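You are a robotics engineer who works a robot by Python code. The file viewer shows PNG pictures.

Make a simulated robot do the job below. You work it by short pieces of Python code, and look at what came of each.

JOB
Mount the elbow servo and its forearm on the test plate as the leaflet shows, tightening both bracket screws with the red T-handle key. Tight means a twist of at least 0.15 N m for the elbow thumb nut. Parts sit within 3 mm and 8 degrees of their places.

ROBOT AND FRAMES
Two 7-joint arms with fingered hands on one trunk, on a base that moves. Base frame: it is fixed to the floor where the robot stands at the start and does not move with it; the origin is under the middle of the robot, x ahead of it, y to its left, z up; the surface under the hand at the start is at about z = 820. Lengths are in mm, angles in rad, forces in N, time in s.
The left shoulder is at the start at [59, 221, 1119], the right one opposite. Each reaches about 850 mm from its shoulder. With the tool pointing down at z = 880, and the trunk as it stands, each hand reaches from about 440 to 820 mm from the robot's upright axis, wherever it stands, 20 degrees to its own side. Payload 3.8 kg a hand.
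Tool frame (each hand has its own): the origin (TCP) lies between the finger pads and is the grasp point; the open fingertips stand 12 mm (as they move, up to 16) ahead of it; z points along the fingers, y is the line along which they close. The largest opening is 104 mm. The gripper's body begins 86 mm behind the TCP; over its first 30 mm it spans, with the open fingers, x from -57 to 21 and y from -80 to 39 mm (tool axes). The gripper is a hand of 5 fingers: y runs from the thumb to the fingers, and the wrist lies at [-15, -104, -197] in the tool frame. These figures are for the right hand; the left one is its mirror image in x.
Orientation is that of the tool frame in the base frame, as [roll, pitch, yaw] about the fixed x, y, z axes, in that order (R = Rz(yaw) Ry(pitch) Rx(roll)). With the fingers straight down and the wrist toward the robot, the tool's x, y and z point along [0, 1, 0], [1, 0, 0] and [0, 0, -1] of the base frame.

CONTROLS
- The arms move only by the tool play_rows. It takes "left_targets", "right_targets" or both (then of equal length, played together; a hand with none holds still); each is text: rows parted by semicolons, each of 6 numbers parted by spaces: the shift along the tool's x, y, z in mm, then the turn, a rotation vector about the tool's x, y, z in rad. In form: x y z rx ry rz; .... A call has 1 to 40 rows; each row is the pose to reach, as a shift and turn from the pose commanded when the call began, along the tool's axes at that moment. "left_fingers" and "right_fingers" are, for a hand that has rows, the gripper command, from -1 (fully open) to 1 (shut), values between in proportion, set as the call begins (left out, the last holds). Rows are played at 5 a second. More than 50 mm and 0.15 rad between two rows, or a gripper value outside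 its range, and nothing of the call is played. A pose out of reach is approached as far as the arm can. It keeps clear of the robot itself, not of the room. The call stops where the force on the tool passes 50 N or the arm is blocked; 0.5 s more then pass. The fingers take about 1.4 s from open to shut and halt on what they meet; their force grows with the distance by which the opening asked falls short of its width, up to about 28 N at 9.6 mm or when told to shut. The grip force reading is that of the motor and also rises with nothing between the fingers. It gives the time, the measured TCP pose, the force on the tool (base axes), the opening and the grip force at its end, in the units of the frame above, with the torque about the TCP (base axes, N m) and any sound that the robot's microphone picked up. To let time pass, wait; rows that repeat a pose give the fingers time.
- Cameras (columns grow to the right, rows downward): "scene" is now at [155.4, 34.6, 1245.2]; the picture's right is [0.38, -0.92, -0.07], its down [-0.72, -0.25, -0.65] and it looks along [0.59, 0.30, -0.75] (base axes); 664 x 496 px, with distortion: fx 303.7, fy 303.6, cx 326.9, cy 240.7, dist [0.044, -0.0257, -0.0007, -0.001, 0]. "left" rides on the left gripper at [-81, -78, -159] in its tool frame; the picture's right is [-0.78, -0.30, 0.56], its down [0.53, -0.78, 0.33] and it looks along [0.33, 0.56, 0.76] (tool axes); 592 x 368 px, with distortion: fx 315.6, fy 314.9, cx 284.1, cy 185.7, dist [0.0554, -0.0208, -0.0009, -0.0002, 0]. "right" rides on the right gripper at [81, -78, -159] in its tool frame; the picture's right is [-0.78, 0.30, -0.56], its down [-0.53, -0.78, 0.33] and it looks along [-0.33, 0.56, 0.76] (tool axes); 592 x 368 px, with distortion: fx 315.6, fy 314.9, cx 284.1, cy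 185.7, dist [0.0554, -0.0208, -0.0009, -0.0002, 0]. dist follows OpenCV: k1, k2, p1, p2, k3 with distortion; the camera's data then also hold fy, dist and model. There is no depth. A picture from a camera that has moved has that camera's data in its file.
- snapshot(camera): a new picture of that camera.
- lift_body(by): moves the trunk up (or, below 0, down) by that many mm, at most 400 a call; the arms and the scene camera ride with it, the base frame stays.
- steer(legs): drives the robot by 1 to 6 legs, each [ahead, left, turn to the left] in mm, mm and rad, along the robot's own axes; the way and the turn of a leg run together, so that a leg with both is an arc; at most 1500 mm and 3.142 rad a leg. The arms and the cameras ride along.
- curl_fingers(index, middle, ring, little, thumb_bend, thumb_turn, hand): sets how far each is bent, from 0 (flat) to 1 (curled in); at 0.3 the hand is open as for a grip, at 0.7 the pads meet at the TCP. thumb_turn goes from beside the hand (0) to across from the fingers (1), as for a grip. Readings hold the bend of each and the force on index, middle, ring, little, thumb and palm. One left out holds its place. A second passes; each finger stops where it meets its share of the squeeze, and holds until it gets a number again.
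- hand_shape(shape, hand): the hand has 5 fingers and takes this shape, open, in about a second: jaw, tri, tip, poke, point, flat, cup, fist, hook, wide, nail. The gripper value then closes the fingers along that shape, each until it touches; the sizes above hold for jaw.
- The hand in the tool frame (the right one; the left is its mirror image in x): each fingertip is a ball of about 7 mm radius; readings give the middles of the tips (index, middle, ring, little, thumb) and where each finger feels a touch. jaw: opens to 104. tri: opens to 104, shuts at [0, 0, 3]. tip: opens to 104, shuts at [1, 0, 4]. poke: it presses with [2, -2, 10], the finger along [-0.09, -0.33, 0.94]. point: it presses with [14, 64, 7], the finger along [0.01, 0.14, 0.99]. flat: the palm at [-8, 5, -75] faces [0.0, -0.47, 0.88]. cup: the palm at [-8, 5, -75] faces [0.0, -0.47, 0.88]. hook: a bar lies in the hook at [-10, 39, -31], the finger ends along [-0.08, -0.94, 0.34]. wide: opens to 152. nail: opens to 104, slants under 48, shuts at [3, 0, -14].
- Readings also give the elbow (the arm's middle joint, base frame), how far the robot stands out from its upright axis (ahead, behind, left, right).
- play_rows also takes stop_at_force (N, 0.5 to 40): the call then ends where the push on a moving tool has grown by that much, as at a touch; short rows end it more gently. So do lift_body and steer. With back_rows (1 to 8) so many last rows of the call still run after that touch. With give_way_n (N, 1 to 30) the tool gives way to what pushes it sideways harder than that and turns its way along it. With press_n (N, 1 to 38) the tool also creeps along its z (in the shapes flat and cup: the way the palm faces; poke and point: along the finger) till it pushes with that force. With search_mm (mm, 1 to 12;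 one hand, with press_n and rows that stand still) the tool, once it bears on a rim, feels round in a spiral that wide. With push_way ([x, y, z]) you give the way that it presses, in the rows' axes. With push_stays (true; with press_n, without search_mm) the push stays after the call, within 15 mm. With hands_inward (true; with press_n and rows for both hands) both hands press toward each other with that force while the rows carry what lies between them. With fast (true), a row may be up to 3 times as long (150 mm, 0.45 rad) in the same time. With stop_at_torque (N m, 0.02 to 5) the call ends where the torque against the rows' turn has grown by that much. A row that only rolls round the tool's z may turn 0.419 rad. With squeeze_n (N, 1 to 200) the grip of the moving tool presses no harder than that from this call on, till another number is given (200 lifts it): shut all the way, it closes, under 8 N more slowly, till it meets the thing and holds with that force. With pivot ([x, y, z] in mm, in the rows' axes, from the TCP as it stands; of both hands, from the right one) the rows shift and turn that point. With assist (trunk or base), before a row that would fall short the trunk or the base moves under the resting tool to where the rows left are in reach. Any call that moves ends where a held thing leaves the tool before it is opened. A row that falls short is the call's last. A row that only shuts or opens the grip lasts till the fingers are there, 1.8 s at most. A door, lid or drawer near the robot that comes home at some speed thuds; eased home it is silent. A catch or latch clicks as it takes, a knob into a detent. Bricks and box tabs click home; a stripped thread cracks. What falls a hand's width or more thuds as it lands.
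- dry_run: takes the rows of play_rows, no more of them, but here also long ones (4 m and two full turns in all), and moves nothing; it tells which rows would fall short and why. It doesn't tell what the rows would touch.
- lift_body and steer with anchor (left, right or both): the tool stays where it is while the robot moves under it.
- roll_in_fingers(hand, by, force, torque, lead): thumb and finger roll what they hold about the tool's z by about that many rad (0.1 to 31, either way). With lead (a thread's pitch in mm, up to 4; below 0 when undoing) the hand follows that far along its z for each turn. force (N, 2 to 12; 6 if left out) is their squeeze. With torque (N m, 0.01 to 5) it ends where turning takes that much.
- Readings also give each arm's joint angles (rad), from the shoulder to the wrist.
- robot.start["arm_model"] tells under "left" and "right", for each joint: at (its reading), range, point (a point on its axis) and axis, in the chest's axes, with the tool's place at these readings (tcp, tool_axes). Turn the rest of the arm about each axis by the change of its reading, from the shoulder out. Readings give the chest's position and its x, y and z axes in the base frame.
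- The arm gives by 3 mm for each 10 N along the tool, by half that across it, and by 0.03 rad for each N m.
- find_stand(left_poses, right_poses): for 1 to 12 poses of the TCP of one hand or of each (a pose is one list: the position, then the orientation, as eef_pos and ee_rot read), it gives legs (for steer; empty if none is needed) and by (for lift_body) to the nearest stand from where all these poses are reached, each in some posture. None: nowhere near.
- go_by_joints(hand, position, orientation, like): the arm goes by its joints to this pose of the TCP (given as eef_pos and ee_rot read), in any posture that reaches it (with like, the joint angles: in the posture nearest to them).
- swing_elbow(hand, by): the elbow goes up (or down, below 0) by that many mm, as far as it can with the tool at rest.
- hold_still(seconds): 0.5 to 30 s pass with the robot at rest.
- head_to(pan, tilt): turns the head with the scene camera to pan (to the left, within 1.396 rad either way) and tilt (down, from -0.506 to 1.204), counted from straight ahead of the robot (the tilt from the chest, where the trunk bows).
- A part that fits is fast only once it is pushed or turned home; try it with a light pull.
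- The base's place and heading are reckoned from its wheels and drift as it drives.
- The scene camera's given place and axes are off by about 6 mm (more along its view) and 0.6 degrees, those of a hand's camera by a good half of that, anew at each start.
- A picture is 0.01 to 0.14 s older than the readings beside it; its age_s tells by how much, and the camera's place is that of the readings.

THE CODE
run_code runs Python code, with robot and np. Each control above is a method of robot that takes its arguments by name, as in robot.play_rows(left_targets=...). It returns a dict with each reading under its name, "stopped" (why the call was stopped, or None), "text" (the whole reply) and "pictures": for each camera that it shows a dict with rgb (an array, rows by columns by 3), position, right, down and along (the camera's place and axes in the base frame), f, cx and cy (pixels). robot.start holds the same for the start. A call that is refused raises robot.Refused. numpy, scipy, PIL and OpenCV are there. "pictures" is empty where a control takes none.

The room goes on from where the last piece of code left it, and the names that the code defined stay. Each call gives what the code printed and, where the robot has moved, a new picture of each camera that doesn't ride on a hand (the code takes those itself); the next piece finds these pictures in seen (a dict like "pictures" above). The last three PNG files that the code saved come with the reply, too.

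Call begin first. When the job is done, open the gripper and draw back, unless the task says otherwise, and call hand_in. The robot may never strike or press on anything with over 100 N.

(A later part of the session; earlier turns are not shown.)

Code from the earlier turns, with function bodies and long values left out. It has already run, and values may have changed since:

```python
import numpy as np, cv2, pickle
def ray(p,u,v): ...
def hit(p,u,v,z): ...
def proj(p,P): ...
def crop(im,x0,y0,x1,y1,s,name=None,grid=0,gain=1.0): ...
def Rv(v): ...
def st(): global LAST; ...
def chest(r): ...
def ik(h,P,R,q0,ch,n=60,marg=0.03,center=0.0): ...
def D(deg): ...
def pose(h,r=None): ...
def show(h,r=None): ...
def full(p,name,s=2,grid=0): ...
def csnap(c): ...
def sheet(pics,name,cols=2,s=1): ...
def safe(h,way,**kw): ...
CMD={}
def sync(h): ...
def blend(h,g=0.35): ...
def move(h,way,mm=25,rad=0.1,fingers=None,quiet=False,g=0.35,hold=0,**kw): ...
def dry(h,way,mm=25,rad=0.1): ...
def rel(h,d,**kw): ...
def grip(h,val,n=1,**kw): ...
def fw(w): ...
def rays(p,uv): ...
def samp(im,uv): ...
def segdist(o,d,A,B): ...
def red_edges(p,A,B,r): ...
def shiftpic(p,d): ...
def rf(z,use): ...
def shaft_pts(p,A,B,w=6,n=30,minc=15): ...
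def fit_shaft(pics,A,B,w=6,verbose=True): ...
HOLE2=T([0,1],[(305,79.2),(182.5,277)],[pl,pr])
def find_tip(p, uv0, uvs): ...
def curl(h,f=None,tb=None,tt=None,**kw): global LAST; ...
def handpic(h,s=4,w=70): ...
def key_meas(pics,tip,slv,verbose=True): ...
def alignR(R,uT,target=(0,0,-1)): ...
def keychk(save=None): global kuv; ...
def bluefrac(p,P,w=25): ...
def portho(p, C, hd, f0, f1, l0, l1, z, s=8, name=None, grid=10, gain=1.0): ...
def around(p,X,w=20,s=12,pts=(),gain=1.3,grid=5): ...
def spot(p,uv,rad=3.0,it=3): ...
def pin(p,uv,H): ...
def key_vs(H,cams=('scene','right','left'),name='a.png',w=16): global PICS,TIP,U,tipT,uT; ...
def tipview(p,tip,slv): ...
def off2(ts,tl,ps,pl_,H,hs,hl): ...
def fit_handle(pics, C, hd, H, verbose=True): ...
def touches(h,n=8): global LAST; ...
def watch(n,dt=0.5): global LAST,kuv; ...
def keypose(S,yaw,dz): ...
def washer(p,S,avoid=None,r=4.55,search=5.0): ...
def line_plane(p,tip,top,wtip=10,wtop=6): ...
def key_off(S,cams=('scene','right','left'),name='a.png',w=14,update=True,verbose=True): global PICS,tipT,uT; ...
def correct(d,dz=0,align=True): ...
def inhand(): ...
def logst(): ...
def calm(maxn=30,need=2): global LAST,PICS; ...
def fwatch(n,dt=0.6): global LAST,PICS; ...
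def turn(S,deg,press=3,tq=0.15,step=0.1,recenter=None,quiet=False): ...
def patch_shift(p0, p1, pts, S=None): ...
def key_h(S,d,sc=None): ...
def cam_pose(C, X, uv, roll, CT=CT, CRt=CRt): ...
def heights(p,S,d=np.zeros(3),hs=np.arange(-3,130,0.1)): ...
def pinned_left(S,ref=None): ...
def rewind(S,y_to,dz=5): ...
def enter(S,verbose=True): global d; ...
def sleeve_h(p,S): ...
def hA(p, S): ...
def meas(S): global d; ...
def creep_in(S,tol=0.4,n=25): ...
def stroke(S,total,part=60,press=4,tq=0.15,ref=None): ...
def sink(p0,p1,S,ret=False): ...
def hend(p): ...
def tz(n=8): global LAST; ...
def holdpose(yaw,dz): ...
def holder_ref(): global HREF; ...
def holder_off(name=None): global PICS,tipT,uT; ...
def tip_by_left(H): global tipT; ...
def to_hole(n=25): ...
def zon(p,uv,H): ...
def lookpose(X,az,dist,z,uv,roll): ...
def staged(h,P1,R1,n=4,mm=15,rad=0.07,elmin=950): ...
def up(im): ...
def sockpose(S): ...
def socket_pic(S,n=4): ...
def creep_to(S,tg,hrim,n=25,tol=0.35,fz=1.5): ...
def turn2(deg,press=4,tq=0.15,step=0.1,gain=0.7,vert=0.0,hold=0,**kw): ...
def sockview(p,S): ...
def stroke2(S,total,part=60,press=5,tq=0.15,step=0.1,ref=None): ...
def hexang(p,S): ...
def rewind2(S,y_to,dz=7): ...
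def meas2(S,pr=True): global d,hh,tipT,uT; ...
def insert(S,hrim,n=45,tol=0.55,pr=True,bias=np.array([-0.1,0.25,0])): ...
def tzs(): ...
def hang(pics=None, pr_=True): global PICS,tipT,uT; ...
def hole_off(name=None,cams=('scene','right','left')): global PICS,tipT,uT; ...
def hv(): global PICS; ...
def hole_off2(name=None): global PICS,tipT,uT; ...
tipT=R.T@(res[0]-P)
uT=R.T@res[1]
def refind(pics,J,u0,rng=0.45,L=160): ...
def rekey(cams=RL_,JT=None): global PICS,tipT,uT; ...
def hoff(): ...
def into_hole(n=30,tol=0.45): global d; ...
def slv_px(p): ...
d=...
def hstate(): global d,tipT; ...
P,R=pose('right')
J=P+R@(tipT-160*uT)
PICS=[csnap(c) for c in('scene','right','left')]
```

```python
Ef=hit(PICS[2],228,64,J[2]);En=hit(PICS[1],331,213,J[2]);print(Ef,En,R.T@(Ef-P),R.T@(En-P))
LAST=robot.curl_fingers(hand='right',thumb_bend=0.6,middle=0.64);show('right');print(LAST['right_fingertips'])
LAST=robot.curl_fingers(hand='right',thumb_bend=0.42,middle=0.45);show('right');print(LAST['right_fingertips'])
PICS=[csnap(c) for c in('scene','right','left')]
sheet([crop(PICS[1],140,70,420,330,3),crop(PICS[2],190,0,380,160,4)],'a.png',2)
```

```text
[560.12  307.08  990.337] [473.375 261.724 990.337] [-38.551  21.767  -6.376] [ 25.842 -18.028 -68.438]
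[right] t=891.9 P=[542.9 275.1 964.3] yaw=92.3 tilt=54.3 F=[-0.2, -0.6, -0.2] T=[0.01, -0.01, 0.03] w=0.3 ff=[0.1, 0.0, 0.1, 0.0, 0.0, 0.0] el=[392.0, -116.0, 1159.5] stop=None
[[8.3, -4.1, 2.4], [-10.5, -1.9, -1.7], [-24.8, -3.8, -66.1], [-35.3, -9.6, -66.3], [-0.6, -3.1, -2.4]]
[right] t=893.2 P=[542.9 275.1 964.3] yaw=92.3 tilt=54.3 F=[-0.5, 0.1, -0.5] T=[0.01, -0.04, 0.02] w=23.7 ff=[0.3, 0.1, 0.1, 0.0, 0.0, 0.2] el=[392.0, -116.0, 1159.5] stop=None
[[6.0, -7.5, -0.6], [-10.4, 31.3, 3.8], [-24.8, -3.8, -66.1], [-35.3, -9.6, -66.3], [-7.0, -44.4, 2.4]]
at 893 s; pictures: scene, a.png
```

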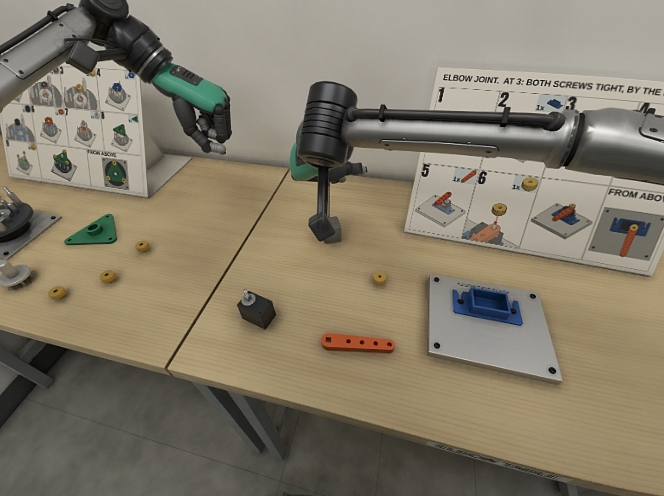

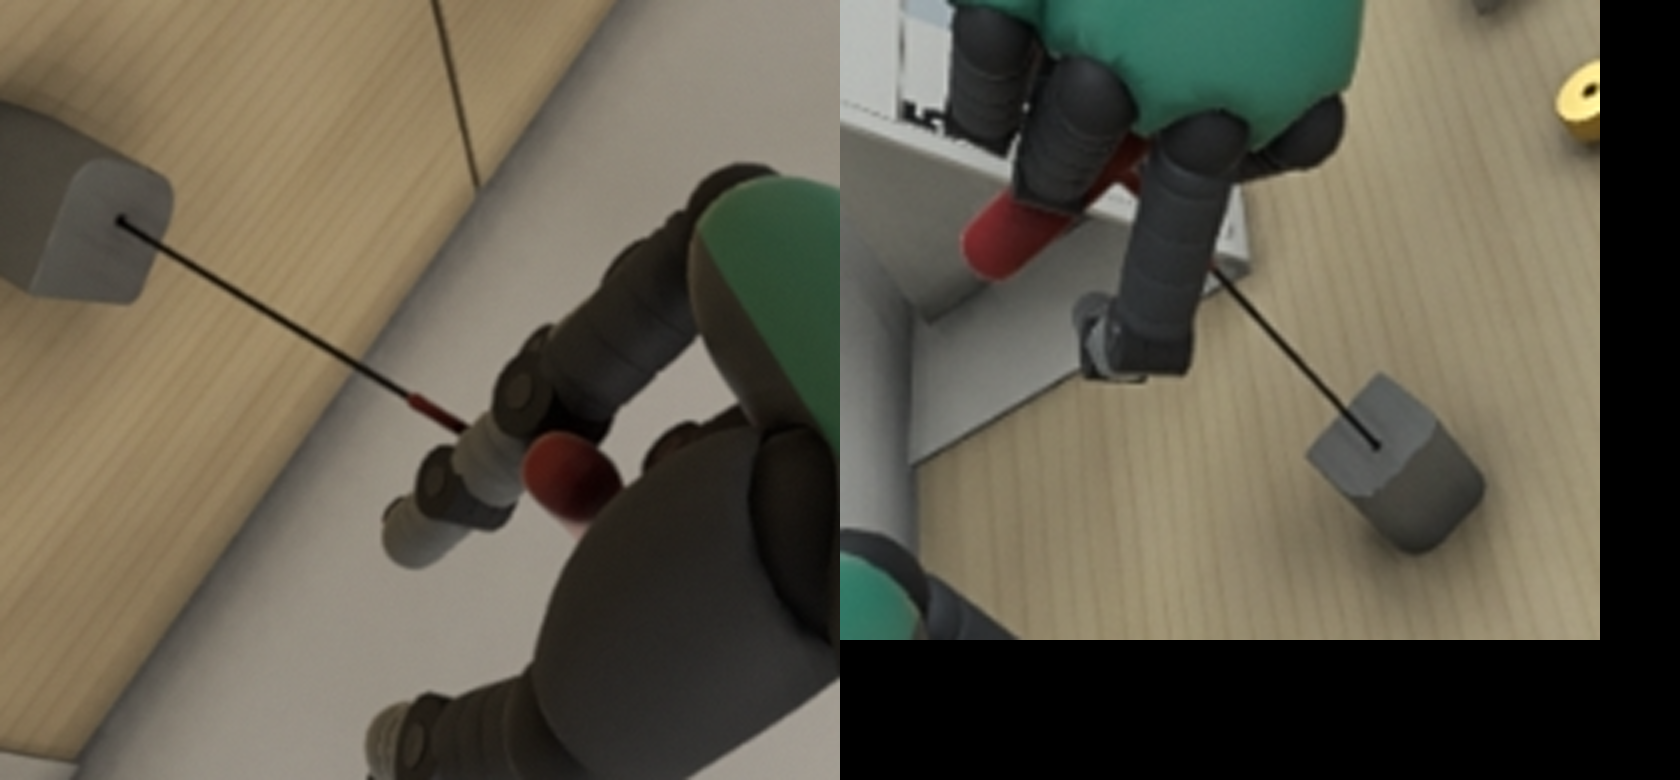

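```python
LAST=robot.curl_fingers(hand='right',middle=0.25);show('right');print(LAST['right_fingertips'])
sync('right');hv_=np.array([-0.914,-0.405,0])
r=safe('right',[(CMD['right'][0]+hv_*30,None)],mm=4,stop_at_force=2)
PICS=[csnap(c) for c in('right','left')];outs=[crop(PICS[0],140,70,420,330,2),crop(PICS[1],190,0,380,160,3)]
if not r['stopped'] and max(LAST['right_finger forces'])<0.6:
    r=safe('right',[(CMD['right'][0]+hv_*45,None)],mm=5,stop_at_force=2)
    PICS=[csnap(c) for c in('right','left')];outs+=[crop(PICS[0],140,70,420,330,2),crop(PICS[1],190,0,380,160,3)]
sheet(outs,'a.png',2)
```

```text
[right] t=894.3 P=[542.9 275.1 964.3] yaw=92.3 tilt=54.3 F=[-1.4, 0.1, 0.4] T=[-0.01, 0.02, 0.0] w=23.7 ff=[0.2, 0.0, 0.1, 0.0, 0.1, 0.0] el=[392.0, -116.0, 1159.5] stop=None
[[6.0, -7.5, -0.6], [-11.2, 68.0, 3.1], [-24.8, -3.8, -66.1], [-35.3, -9.6, -66.3], [-7.0, -44.4, 2.4]]
[right] t=896.3 P=[515.5 261.6 963.8] yaw=92.3 tilt=54.3 F=[1.1, -0.2, -0.6] T=[-0.01, 0.0, -0.01] w=23.6 ff=[0.0, 0.0, 0.1, 0.0, 0.0, 0.0] el=[391.1, -127.8, 1164.0] stop=None
   > right joints allow a turn about the tool's z of: [2.269, -1.396]
Traceback (most recent call last):
  File "code164", line 5, in <module>
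    if not r['stopped'] and max(LAST['right_finger forces'])<0.6:
           ~^^^^^^^^^^^
TypeError: 'bool' object is not subscriptable
at 896 s; pictures: scene
```

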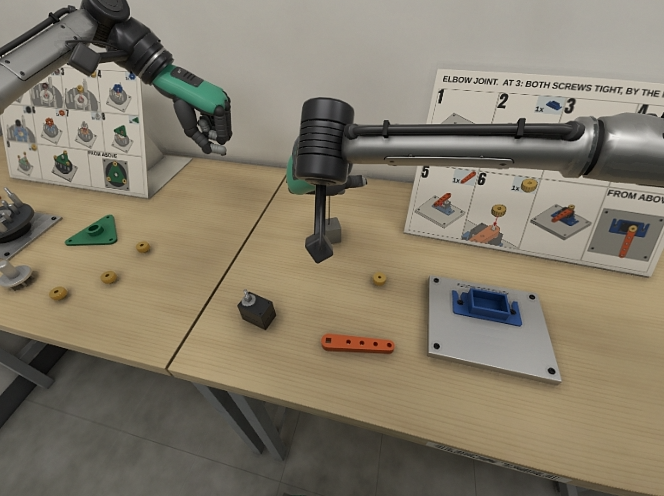

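```python
safe('right',[(CMD['right'][0]+hv_*50,None)],mm=5,stop_at_force=2.5)
PICS=[csnap(c) for c in('right','left')];outs+=[crop(PICS[0],140,70,420,330,2),crop(PICS[1],190,0,380,160,3)]
sheet(outs,'a.png',2)
```

```text
[right] t=898.7 P=[470.4 240.2 962.7] yaw=92.3 tilt=54.2 F=[-0.2, -0.2, -0.1] T=[-0.01, 0.0, -0.01] w=23.6 ff=[0.1, 0.1, 0.0, 0.0, 0.0, 0.0] el=[394.8, -143.5, 1165.7] stop=None
   > right joints allow a turn about the tool's z of: [2.094, -1.745]
at 899 s; pictures: scene, a.png
```

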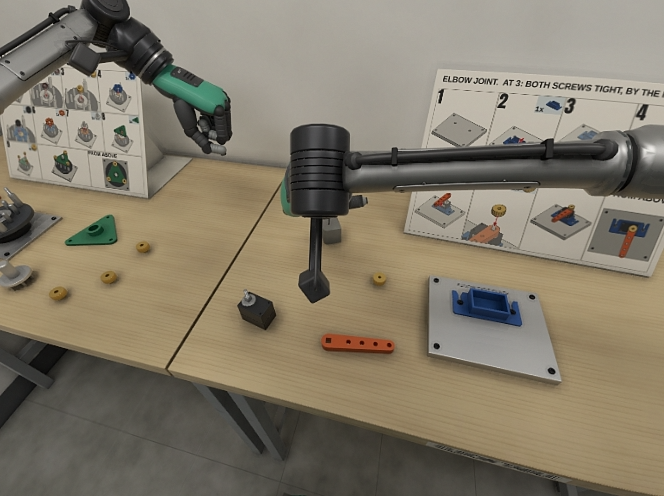

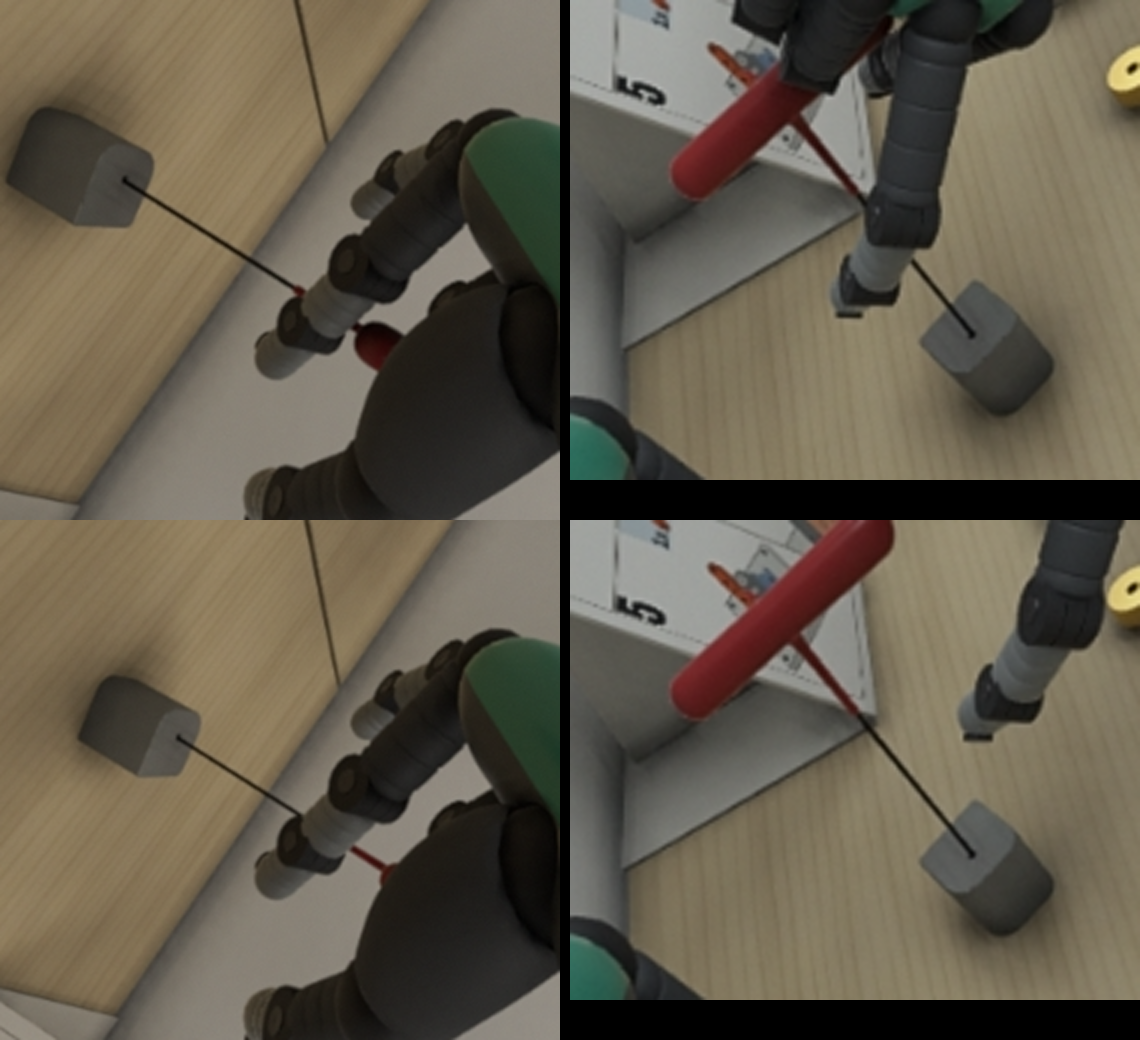

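```python
safe('right',[(CMD['right'][0]+hv_*30+[0,-30,20],None)],mm=10)
safe('right',[((450,120,1050),alignR(D(80),np.array([0.3,0.2,0.93])/np.linalg.norm([0.3,0.2,0.93]))),((420,50,1090),D(85))],mm=20,rad=0.08)
LAST=robot.head_to(pan=-0.25,tilt=0.3)
def side(p,x=9,s=4,name=None):
    P,R=pose('right');ys=np.arange(-70,100,1/s);zs=np.arange(-130,40,1/s);Y,Z=np.meshgrid(ys,zs)
    X=P+np.stack([np.full_like(Y,x),Y,Z],-1).reshape(-1,3)@R.T;uv=proj(p,X).astype(np.float32)
    im=cv2.remap(p['rgb'],uv[:,0].reshape(Y.shape),uv[:,1].reshape(Y.shape),cv2.INTER_CUBIC);im=(255*(im/255.)**(1/1.6)).astype(np.uint8)
    for y in range(-60,100,20):
        cv2.putText(im,str(y),(int((y+70)*s)-10,12),0,0.4,(255,0,255),1)
        for z in range(-120,40,20): cv2.circle(im,(int((y+70)*s),int((z+130)*s)),1,(255,0,255),-1)
    for z in range(-120,40,20): cv2.putText(im,str(z),(2,int((z+130)*s)+4),0,0.4,(255,0,255),1)
    return im
outs=[]
LAST=robot.hand_shape(shape='hook',hand='right');print(LAST['right_fingertips'],LAST['right_bend'],LAST['right_grip_width']);outs.append(side(csnap('scene'),s=3))
for v in (-0.3,0.3,1.0):
    r=grip('right',v,4,quiet=True,squeeze_n=200);print(v,LAST['right_fingertips'],LAST['right_bend'],LAST['right_finger forces']);outs.append(side(csnap('scene'),s=3))
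LAST=robot.hand_shape(shape='fist',hand='right');print(LAST['right_fingertips'],LAST['right_bend']);outs.append(side(csnap('scene'),s=3))
LAST=robot.hand_shape(shape='cup',hand='right');print(LAST['right_fingertips'],LAST['right_bend']);outs.append(side(csnap('scene'),s=3))
sheet(outs,'a.png',3)
```

```text
[right] t=900.3 P=[442.9 199.  982.7] yaw=92.4 tilt=54.2 F=[-0.2, -0.8, 0.3] T=[-0.04, -0.02, 0.04] w=23.6 ff=[0.0, 0.0, 0.0, 0.0, 0.0, 0.0] el=[399.8, -177.4, 1180.7] stop=None
   > right joints allow a turn about the tool's z of: [1.396, -2.269]
[right] t=903.6 P=[ 419.9   52.4 1090.8] yaw=85.0 tilt=0.2 F=[-0.3, -0.2, -0.9] T=[0.0, -0.02, 0.0] w=23.6 ff=[0.0, 0.1, 0.1, 0.0, 0.0, 0.0] el=[358.9, -350.6, 1159.1] stop=None
   > right joints allow a turn about the tool's z of: [3.491, -2.793]
[[7.9, 34.1, -15.2], [-9.7, 38.0, -9.4], [-29.2, 35.1, -13.3], [-47.8, 24.6, -27.9], [48.1, 50.8, -42.6]] [0.58, 0.52, 0.54, 0.62, 0.76, 0.16] 39.8
-0.3 [[6.6, 15.8, -26.4], [-10.2, 17.8, -22.1], [-27.3, 13.4, -26.9], [-45.5, 8.4, -41.6], [48.9, 47.9, -41.7]] [0.77, 0.74, 0.75, 0.78, 0.79, 0.13] [0.1, 0.0, 0.0, 0.0, 0.0, 0.0]
0.3 [[6.0, 7.9, -38.7], [-10.3, 9.6, -34.6], [-26.8, 4.7, -40.3], [-43.3, 1.9, -49.6], [48.5, 49.1, -40.4]] [0.85, 0.83, 0.83, 0.85, 0.77, 0.14] [0.0, 0.0, 0.0, 0.0, 0.0, 0.0]
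1.0 [[8.1, 2.6, -59.6], [-10.4, 2.0, -57.8], [-26.1, -0.4, -60.1], [-44.3, -1.3, -62.7], [39.5, 51.7, -43.8]] [1.0, 1.0, 0.98, 0.96, 0.82, 0.13] [0.0, 0.1, 0.0, 0.0, 0.0, 0.0]
[[5.0, -5.6, -53.0], [-9.9, -7.8, -51.3], [-25.2, -9.7, -60.9], [-38.3, -10.3, -63.0], [21.0, 20.8, -20.0]] [0.97, 0.97, 0.99, 0.97, 0.91, 0.62]
[[19.0, 93.4, -22.2], [-9.3, 102.1, -14.7], [-36.5, 91.7, -19.0], [-65.6, 69.8, -32.6], [53.9, 39.1, -33.8]] [0.01, 0.02, 0.05, 0.04, 0.79, 0.32]
at 914 s; pictures: scene, a.png
```

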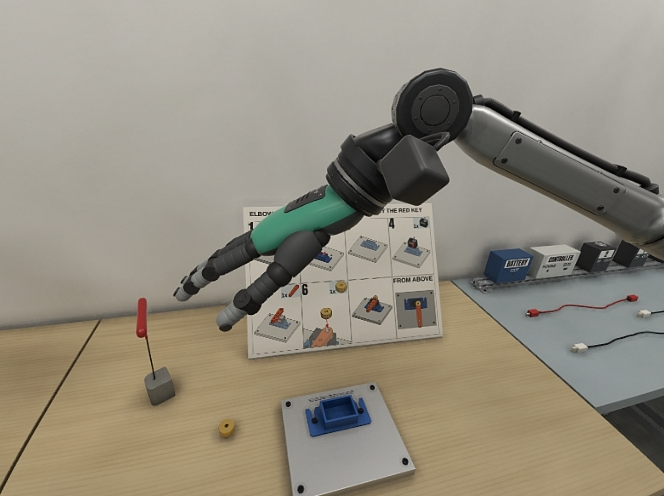

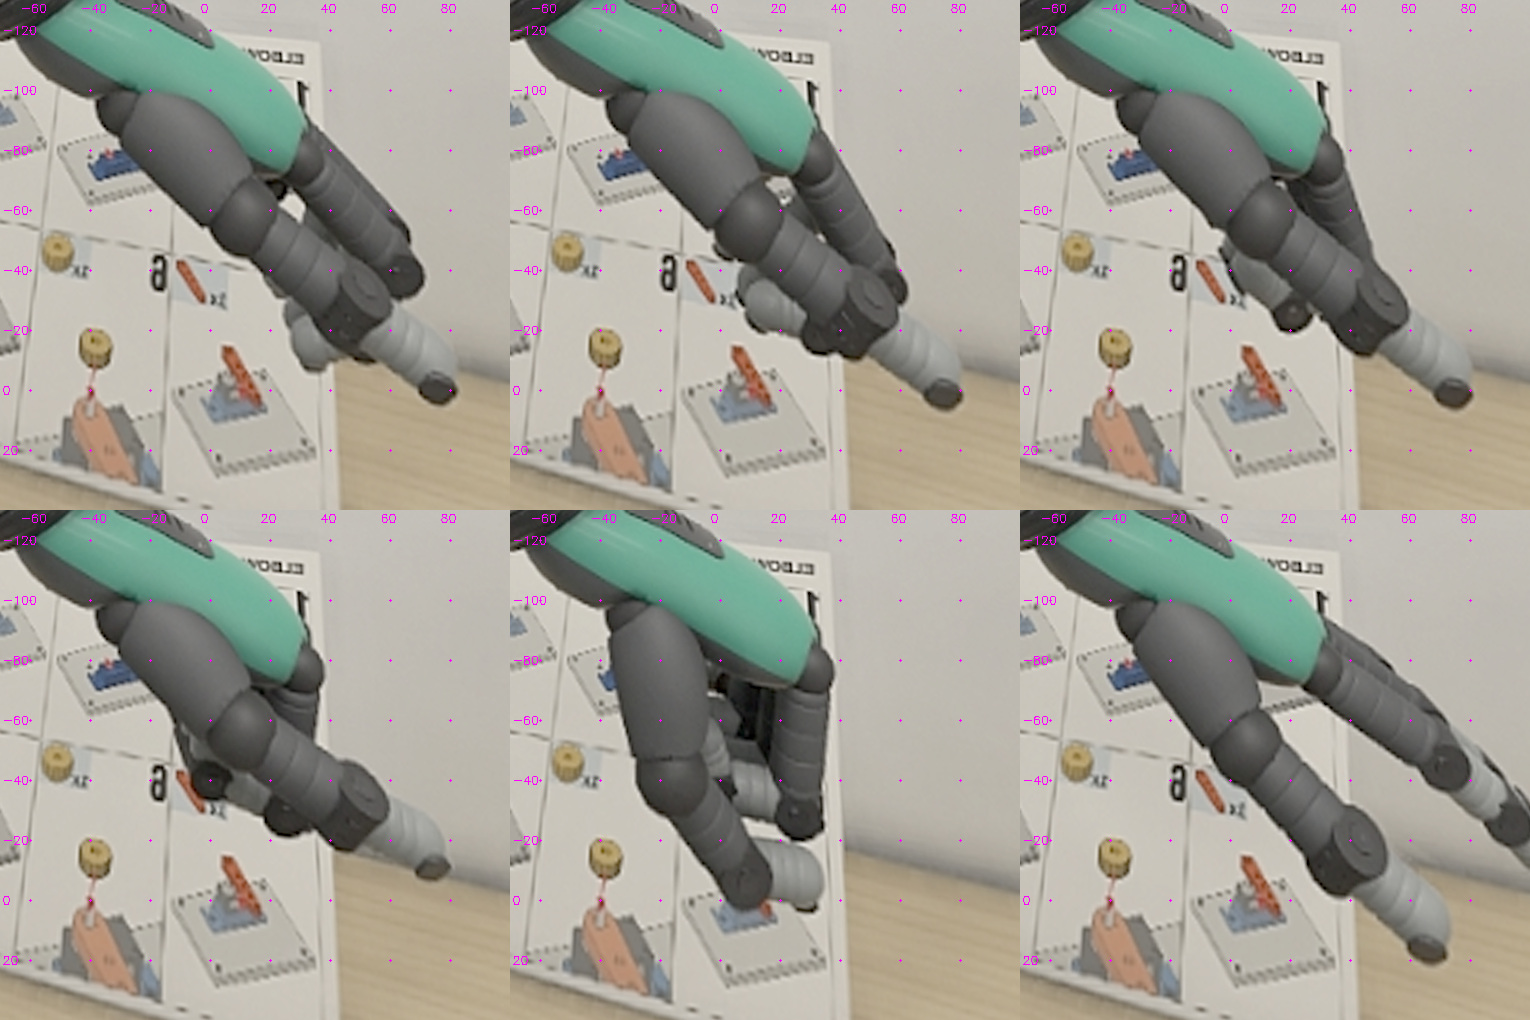

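```python
LAST=robot.hand_shape(shape='hook',hand='right')
sync('right')
Rf=Rv([0,np.radians(0),0])@D(180)
safe('right',[((420,40,1090),D(135)),((400,40,1120),Rv([0,np.radians(25),0])@D(180))],mm=20,rad=0.1)
def front(p,y=30,s=4):
    P,R=pose('right');xs=np.arange(-80,70,1/s);zs=np.arange(-110,20,1/s);Xx,Z=np.meshgrid(xs,zs)
    X=P+np.stack([Xx,np.full_like(Xx,y),Z],-1).reshape(-1,3)@R.T;uv=proj(p,X).astype(np.float32)
    im=cv2.remap(p['rgb'],uv[:,0].reshape(Z.shape),uv[:,1].reshape(Z.shape),cv2.INTER_CUBIC);im=(255*(im/255.)**(1/1.6)).astype(np.uint8)
    for x in range(-70,70,10):
        cv2.putText(im,str(x),(int((x+80)*s)-10,12),0,0.4,(255,0,255),1)
        for z in range(-100,20,20): cv2.circle(im,(int((x+80)*s),int((z+110)*s)),1,(255,0,255),-1)
    for z in range(-100,20,20): cv2.putText(im,str(z),(2,int((z+110)*s)+4),0,0.4,(255,0,255),1)
    return im
outs=[];p=csnap('scene');P,R=pose('right');print('cam in tool',R.T@(p['position']-P));outs.append(front(p,60,5))
r=grip('right',1,4,quiet=True);print(LAST['right_fingertips']);p=csnap('scene');outs.append(front(p,28,5))
sheet(outs,'a.png',2);full(csnap('right'),'b.png')
```

```text
SKIP (400, 40, 1120) right hand would fall short: row 18 (row 18: joint 5, 6 at its end (1 is at the shoulder); short by 3.0 mm and 0.07 rad; the last pose is in reach with the trunk moved by 50.0 mm; with assist the robot looks for a place from which the rows are in reach)
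cam in tool [ 244.274  -57.815 -203.239]
[[7.4, 2.2, -59.9], [-9.9, 1.7, -58.4], [-27.4, 0.3, -60.8], [-43.8, -1.4, -63.6], [39.0, 52.8, -43.7]]
at 919 s; pictures: scene, a.png, b.png
```

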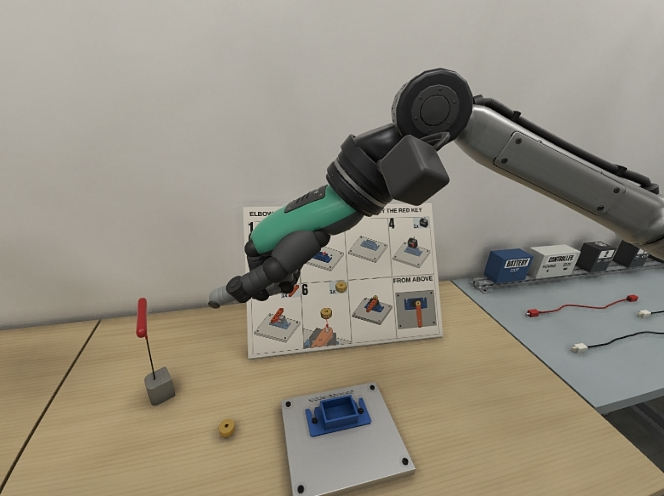

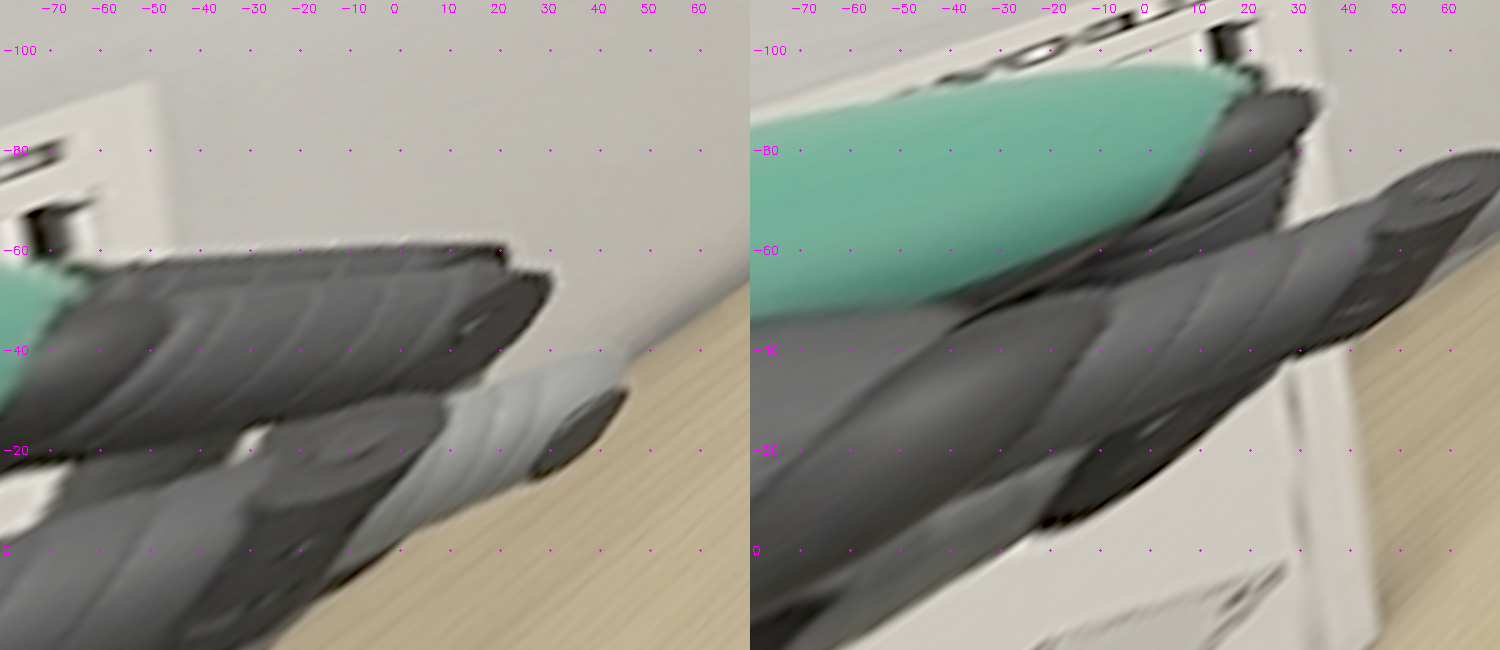

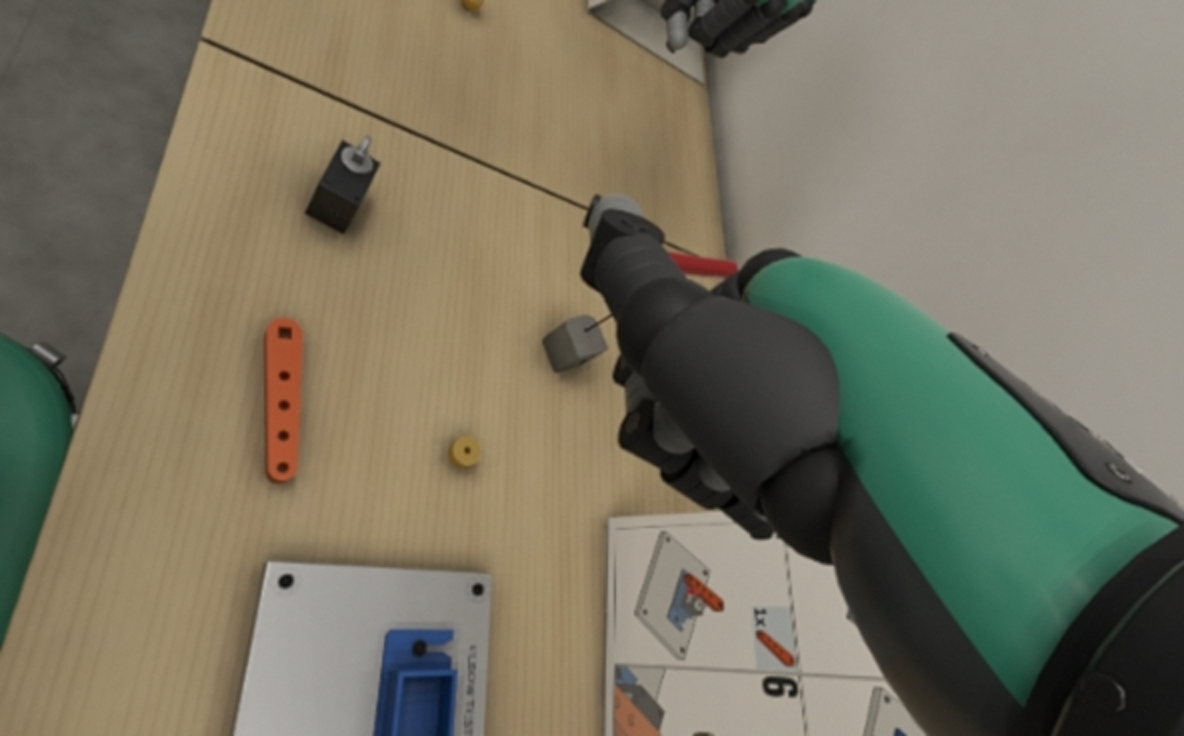

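```python
safe('right',[((420,40,1090),D(135)),((410,40,1090),D(180))],mm=20,rad=0.1)
outs=[];p=csnap('scene');P,R=pose('right');print('cam in tool',R.T@(p['position']-P));outs.append(front(p,28,5))
safe('right',[((420,40,1090),D(90))],mm=20,rad=0.12)
safe('right',[((450,20,1110),Rv([0,np.radians(-30),0])@D(0))],mm=20,rad=0.1)
p=csnap('scene');P,R=pose('right');print('cam in tool',R.T@(p['position']-P));outs.append(front(p,5,5))
sheet(outs,'a.png',2)
```

```text
[right] t=922.8 P=[ 408.7   38.6 1089.8] yaw=179.9 tilt=0.4 F=[-0.3, -0.9, -0.4] T=[0.02, 0.0, 0.02] w=0.0 ff=[0.0, 0.0, 0.1, 0.1, 0.0, 0.0] el=[397.9, -235.7, 1179.7] stop=None
   > right joints allow a turn about the tool's z of: [5.236, -1.047]
cam in tool [  22.712  239.938 -202.809]
[right] t=926.1 P=[ 420.8   40.  1092. ] yaw=90.1 tilt=0.3 F=[0.5, 0.2, -0.3] T=[-0.05, 0.0, -0.02] w=0.0 ff=[0.0, 0.1, 0.0, 0.0, 0.1, 0.0] el=[342.5, -368.0, 1197.1] stop=None
   > right joints allow a turn about the tool's z of: [3.665, -2.618]
[right] t=930.0 P=[ 448.8   20.3 1110.4] yaw=0.1 tilt=30.2 F=[-1.3, -0.2, -0.7] T=[0.01, -0.02, 0.01] w=0.0 ff=[0.0, 0.0, 0.0, 0.1, 0.0, 0.0] el=[355.1, -310.2, 1255.9] stop=None
   > right joints allow a turn about the tool's z of: [1.396, -0.349]
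cam in tool [  -1.763 -149.317 -291.351]
at 930 s; pictures: scene, a.png
```

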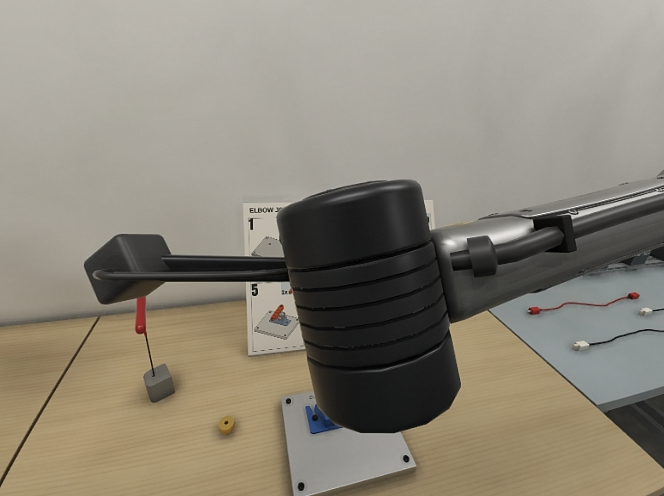

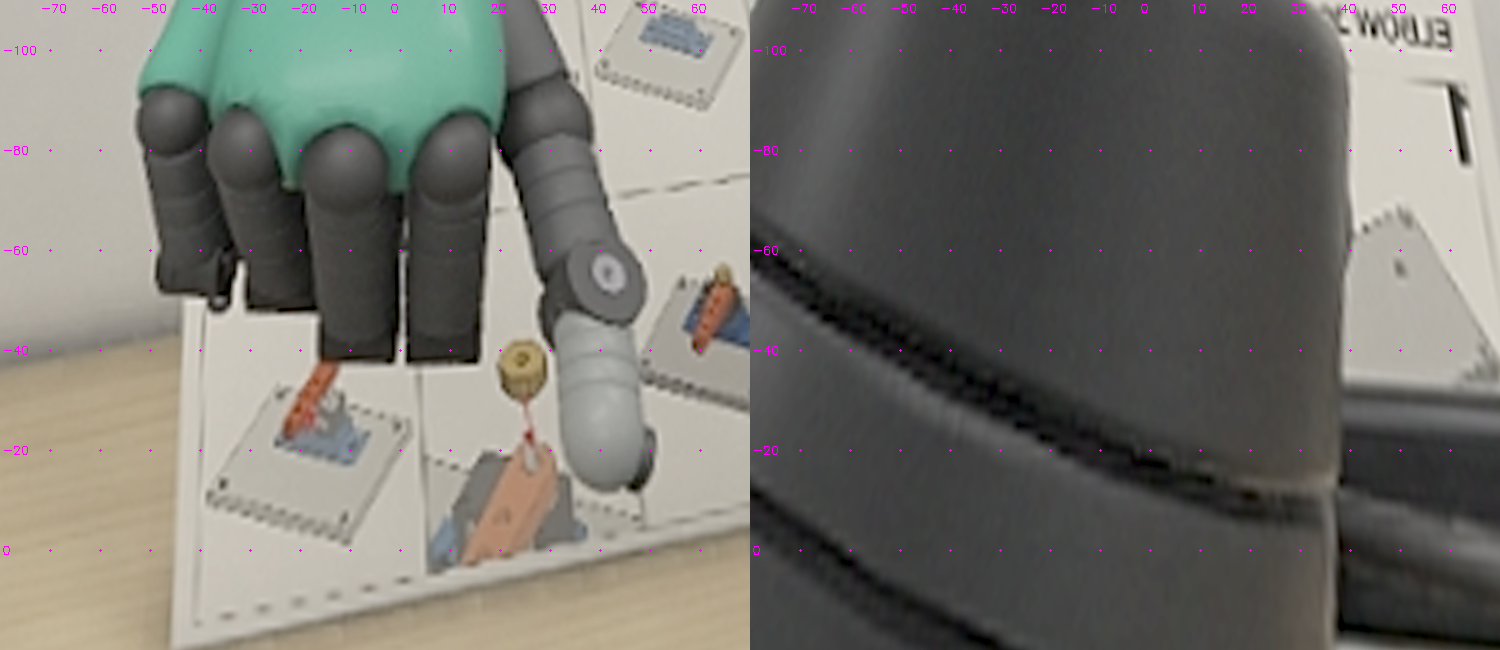

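```python
safe('right',[((430,60,1080),D(60))],mm=20,rad=0.1)
LAST=robot.hand_shape(shape='hook',hand='right')
LAST=robot.head_to(pan=0.25,tilt=0.65)
PICS=[csnap(c) for c in('scene','right','left')]
res=fit_handle(PICS,np.array([526.8,292.3,989.]),24,HOLE2);print(res)
sheet([crop(p,0,0,9999,9999,1) for p in PICS],'a.png',2)
```

```text
[right] t=933.0 P=[ 430.9   60.4 1080.3] yaw=60.0 tilt=0.2 F=[-0.3, -0.1, 0.2] T=[-0.02, 0.02, 0.02] w=0.0 ff=[0.0, 0.0, 0.0, 0.1, 0.1, 0.1] el=[344.6, -359.3, 1212.3] stop=None
   > right joints allow a turn about the tool's z of: [3.142, -3.142]
handle [523.066 292.092 993.528] 27.6 [29, 43, 117] 0.74
(array([523.066, 292.092, 993.528]), array([[ 0.886,  0.463,  0.026],
       [ 0.463, -0.886, -0.016],
       [ 0.016,  0.026, -1.   ]]), array([491.605, 275.655, 992.974]), array([554.527, 308.529, 994.081]))
at 935 s; pictures: scene, a.png
```

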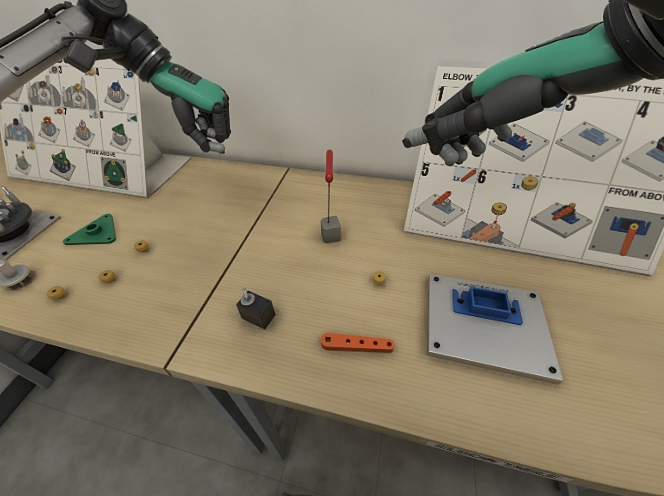

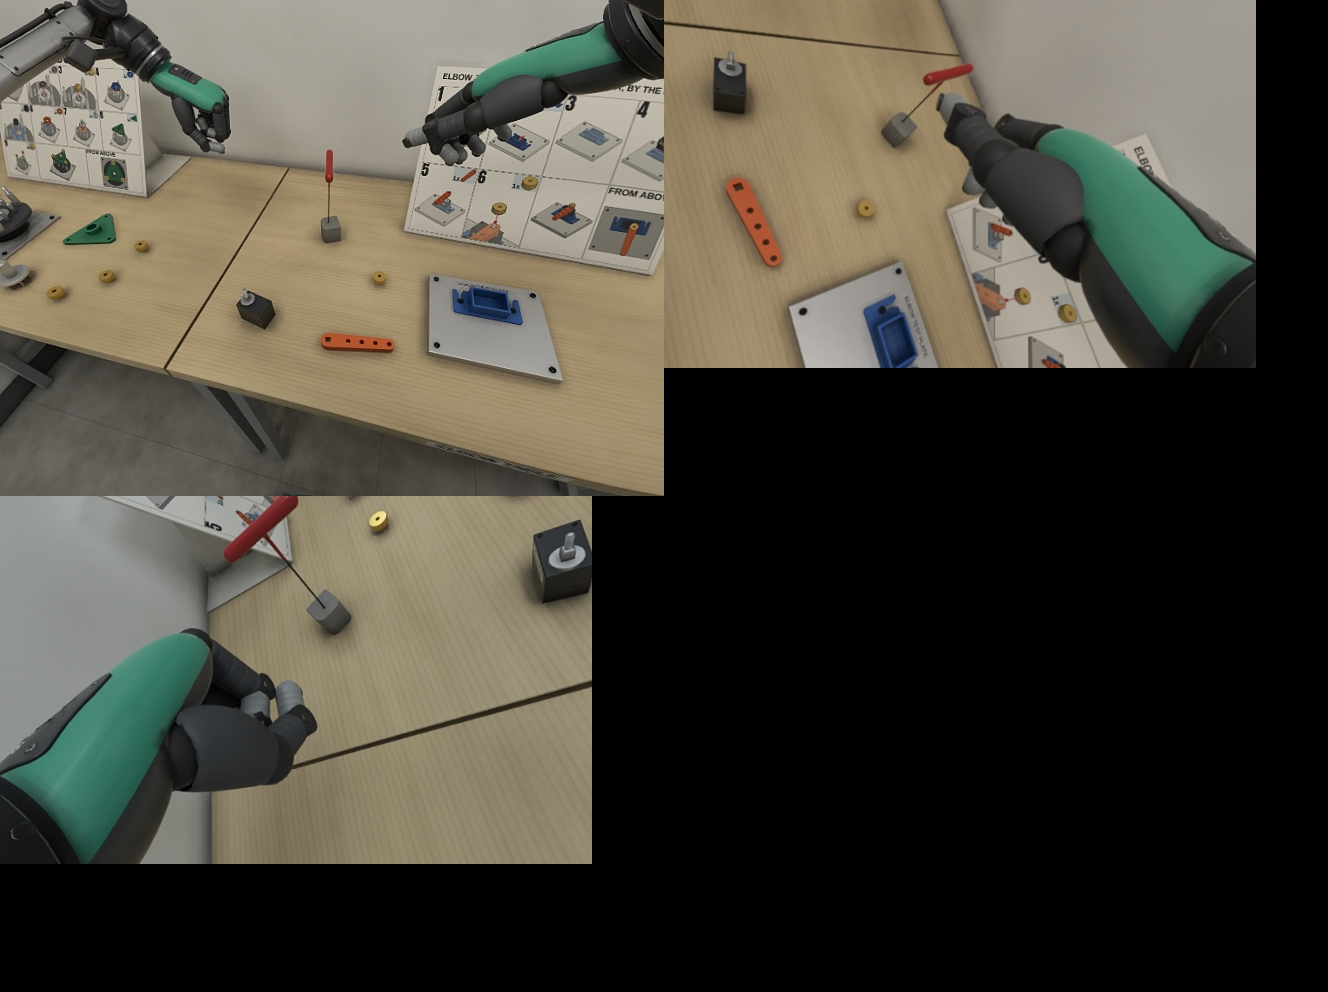

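```python
KC=np.array([525,292,990.]);JT=np.array([-19,15,-62.])
sync('right')
for lean in (0,8,15):
  for yaw in (117.6,100):
    u=np.array([0,np.sin(np.radians(lean)),np.cos(np.radians(lean))]);R1=alignR(D(yaw),u);P1=KC-R1@JT
    t=dry('right',[(P1+[0,0,90],R1),(P1,R1)],mm=25,rad=0.1)['text'].split('\n')[0]
    q,e,el=ik('right',P1,R1,LAST['right_joint angles'],chest(LAST))
    print(lean,yaw,t[:200],q.round(2),round(e,1),'P',P1.round(),'cam',(P1+R1@[81,-78,-159]).round(),'wrist',(P1+R1@[-15,-104,-197]).round(),'el',el.round())
```

```text
0 117.6 every row is in reach [ 1.66 -0.05 -1.48  0.69  2.03 -1.28 -1.13] 0.0 P [515. 270. 928.] cam [ 479.  163. 1087.] wrist [ 577.  185. 1125.] el [ 377.  -78. 1124.]
0 100 every row is in reach [ 1.68  0.1  -1.54  1.02  1.9  -1.03 -0.66] 0.3 P [509. 274. 928.] cam [ 443.  183. 1087.] wrist [ 542.  174. 1125.] el [ 393. -120. 1127.]
8 117.6 every row is in reach [ 1.71 -0.11 -1.53  0.63  1.98 -1.34 -1.09] 0.0 P [519. 262. 931.] cam [ 473.  176. 1099.] wrist [ 567.  202. 1140.] el [ 370.  -61. 1136.]
8 100 every row is in reach [ 1.73  0.03 -1.58  0.93  1.87 -1.15 -0.63] 0.0 P [510. 266. 931.] cam [ 440.  197. 1099.] wrist [ 538.  194. 1140.] el [ 386.  -99. 1140.]
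15 117.6 every row is in reach [ 1.75 -0.19 -1.58  0.55  1.93 -1.4  -1.07] 0.0 P [522. 256. 934.] cam [ 466.  188. 1108.] wrist [ 559.  219. 1151.] el [ 359.  -43. 1145.]
15 100 every row is in reach [ 1.77 -0.06 -1.61  0.83  1.85 -1.25 -0.62] 0.0 P [512. 259. 934.] cam [ 438.  211. 1108.] wrist [ 535.  213. 1151.] el [ 377.  -77. 1150.]
at 935 s; pictures: scene
```

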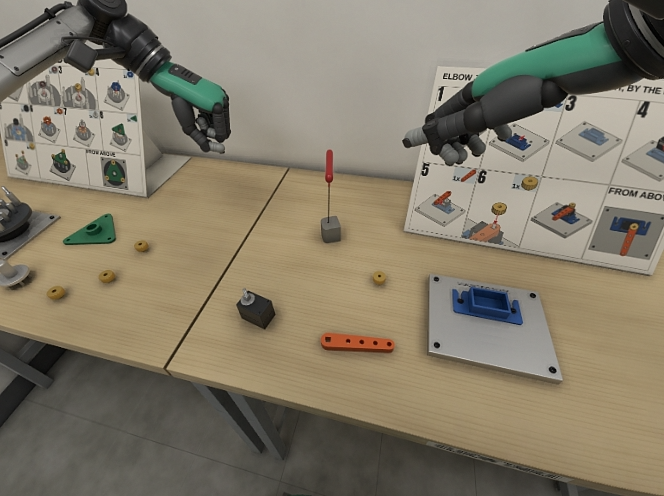

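```python
R1=D(117.6);P1=KC-R1@JT
safe('right',[(P1+[-30,-80,125],D(100)),(P1+[0,0,100],R1)],mm=20,rad=0.08,hold=1)
CH=chest(LAST);qL=LAST['left_joint angles']
for roll in (-30,0,30):
    for uv in ((370,75),(330,110)):
        lookpose(np.array([525,292,965.]),-62.4,250,960,uv,roll)
PICS=[csnap(c) for c in('scene','right','left')]
sheet([crop(p,0,0,9999,9999,1) for p in PICS],'a.png',2)
```

```text
[right] t=938.7 P=[ 513.9  269.3 1028.7] yaw=117.7 tilt=0.3 F=[-0.4, 0.8, 0.7] T=[0.02, -0.04, 0.02] w=39.6 ff=[0.0, 0.1, 0.1, 0.0, 0.1, 0.0] el=[372.1, -67.2, 1170.1] stop=None
   > right joints allow a turn about the tool's z of: [2.618, 0.0]
-62.4 -30 C [409. 514. 960.] TCP [578. 417. 949.] q [ 1.21  0.54 -0.5   0.52  2.2  -1.51 -1.99] 0.0 el [ 184.  422. 1038.] wrist [ 459.  600. 1001.] box zmin 910.0 max fwd 248.0
-62.4 -30 C [409. 514. 960.] TCP [563. 395. 944.] q [ 1.25  0.51 -0.57  0.48  2.2  -1.62 -2.04] 0.0 el [ 193.  417. 1046.] wrist [ 471.  590. 1005.] box zmin 906.0 max fwd 236.0
-62.4 0 C [409. 514. 960.] TCP [ 571.  415. 1004.] q [ 0.99  0.64 -0.33  0.97  2.21 -1.37 -2.29] 0.1 el [ 136.  441. 1003.] wrist [ 430.  586. 1038.] box zmin 960.0 max fwd 236.0
-62.4 0 C [409. 514. 960.] TCP [561. 396. 987.] q [ 1.03  0.67 -0.44  0.98  2.2  -1.43 -2.32] 0.0 el [ 138.  445. 1011.] wrist [ 439.  574. 1044.] box zmin 949.0 max fwd 227.0
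-62.4 30 C [409. 514. 960.] TCP [ 541.  400. 1047.] q [ 0.76  0.65 -0.1   1.3   2.18 -1.32 -2.66] 0.1 el [ 98. 437. 967.] wrist [ 389.  564. 1053.] box zmin 1012.0 max fwd 183.0
-62.4 30 C [409. 514. 960.] TCP [ 541.  386. 1024.] q [ 0.79  0.73 -0.24  1.33  2.16 -1.3  -2.68] 0.1 el [ 92. 451. 980.] wrist [ 395.  552. 1060.] box zmin 995.0 max fwd 182.0
at 939 s; pictures: scene, a.png
```

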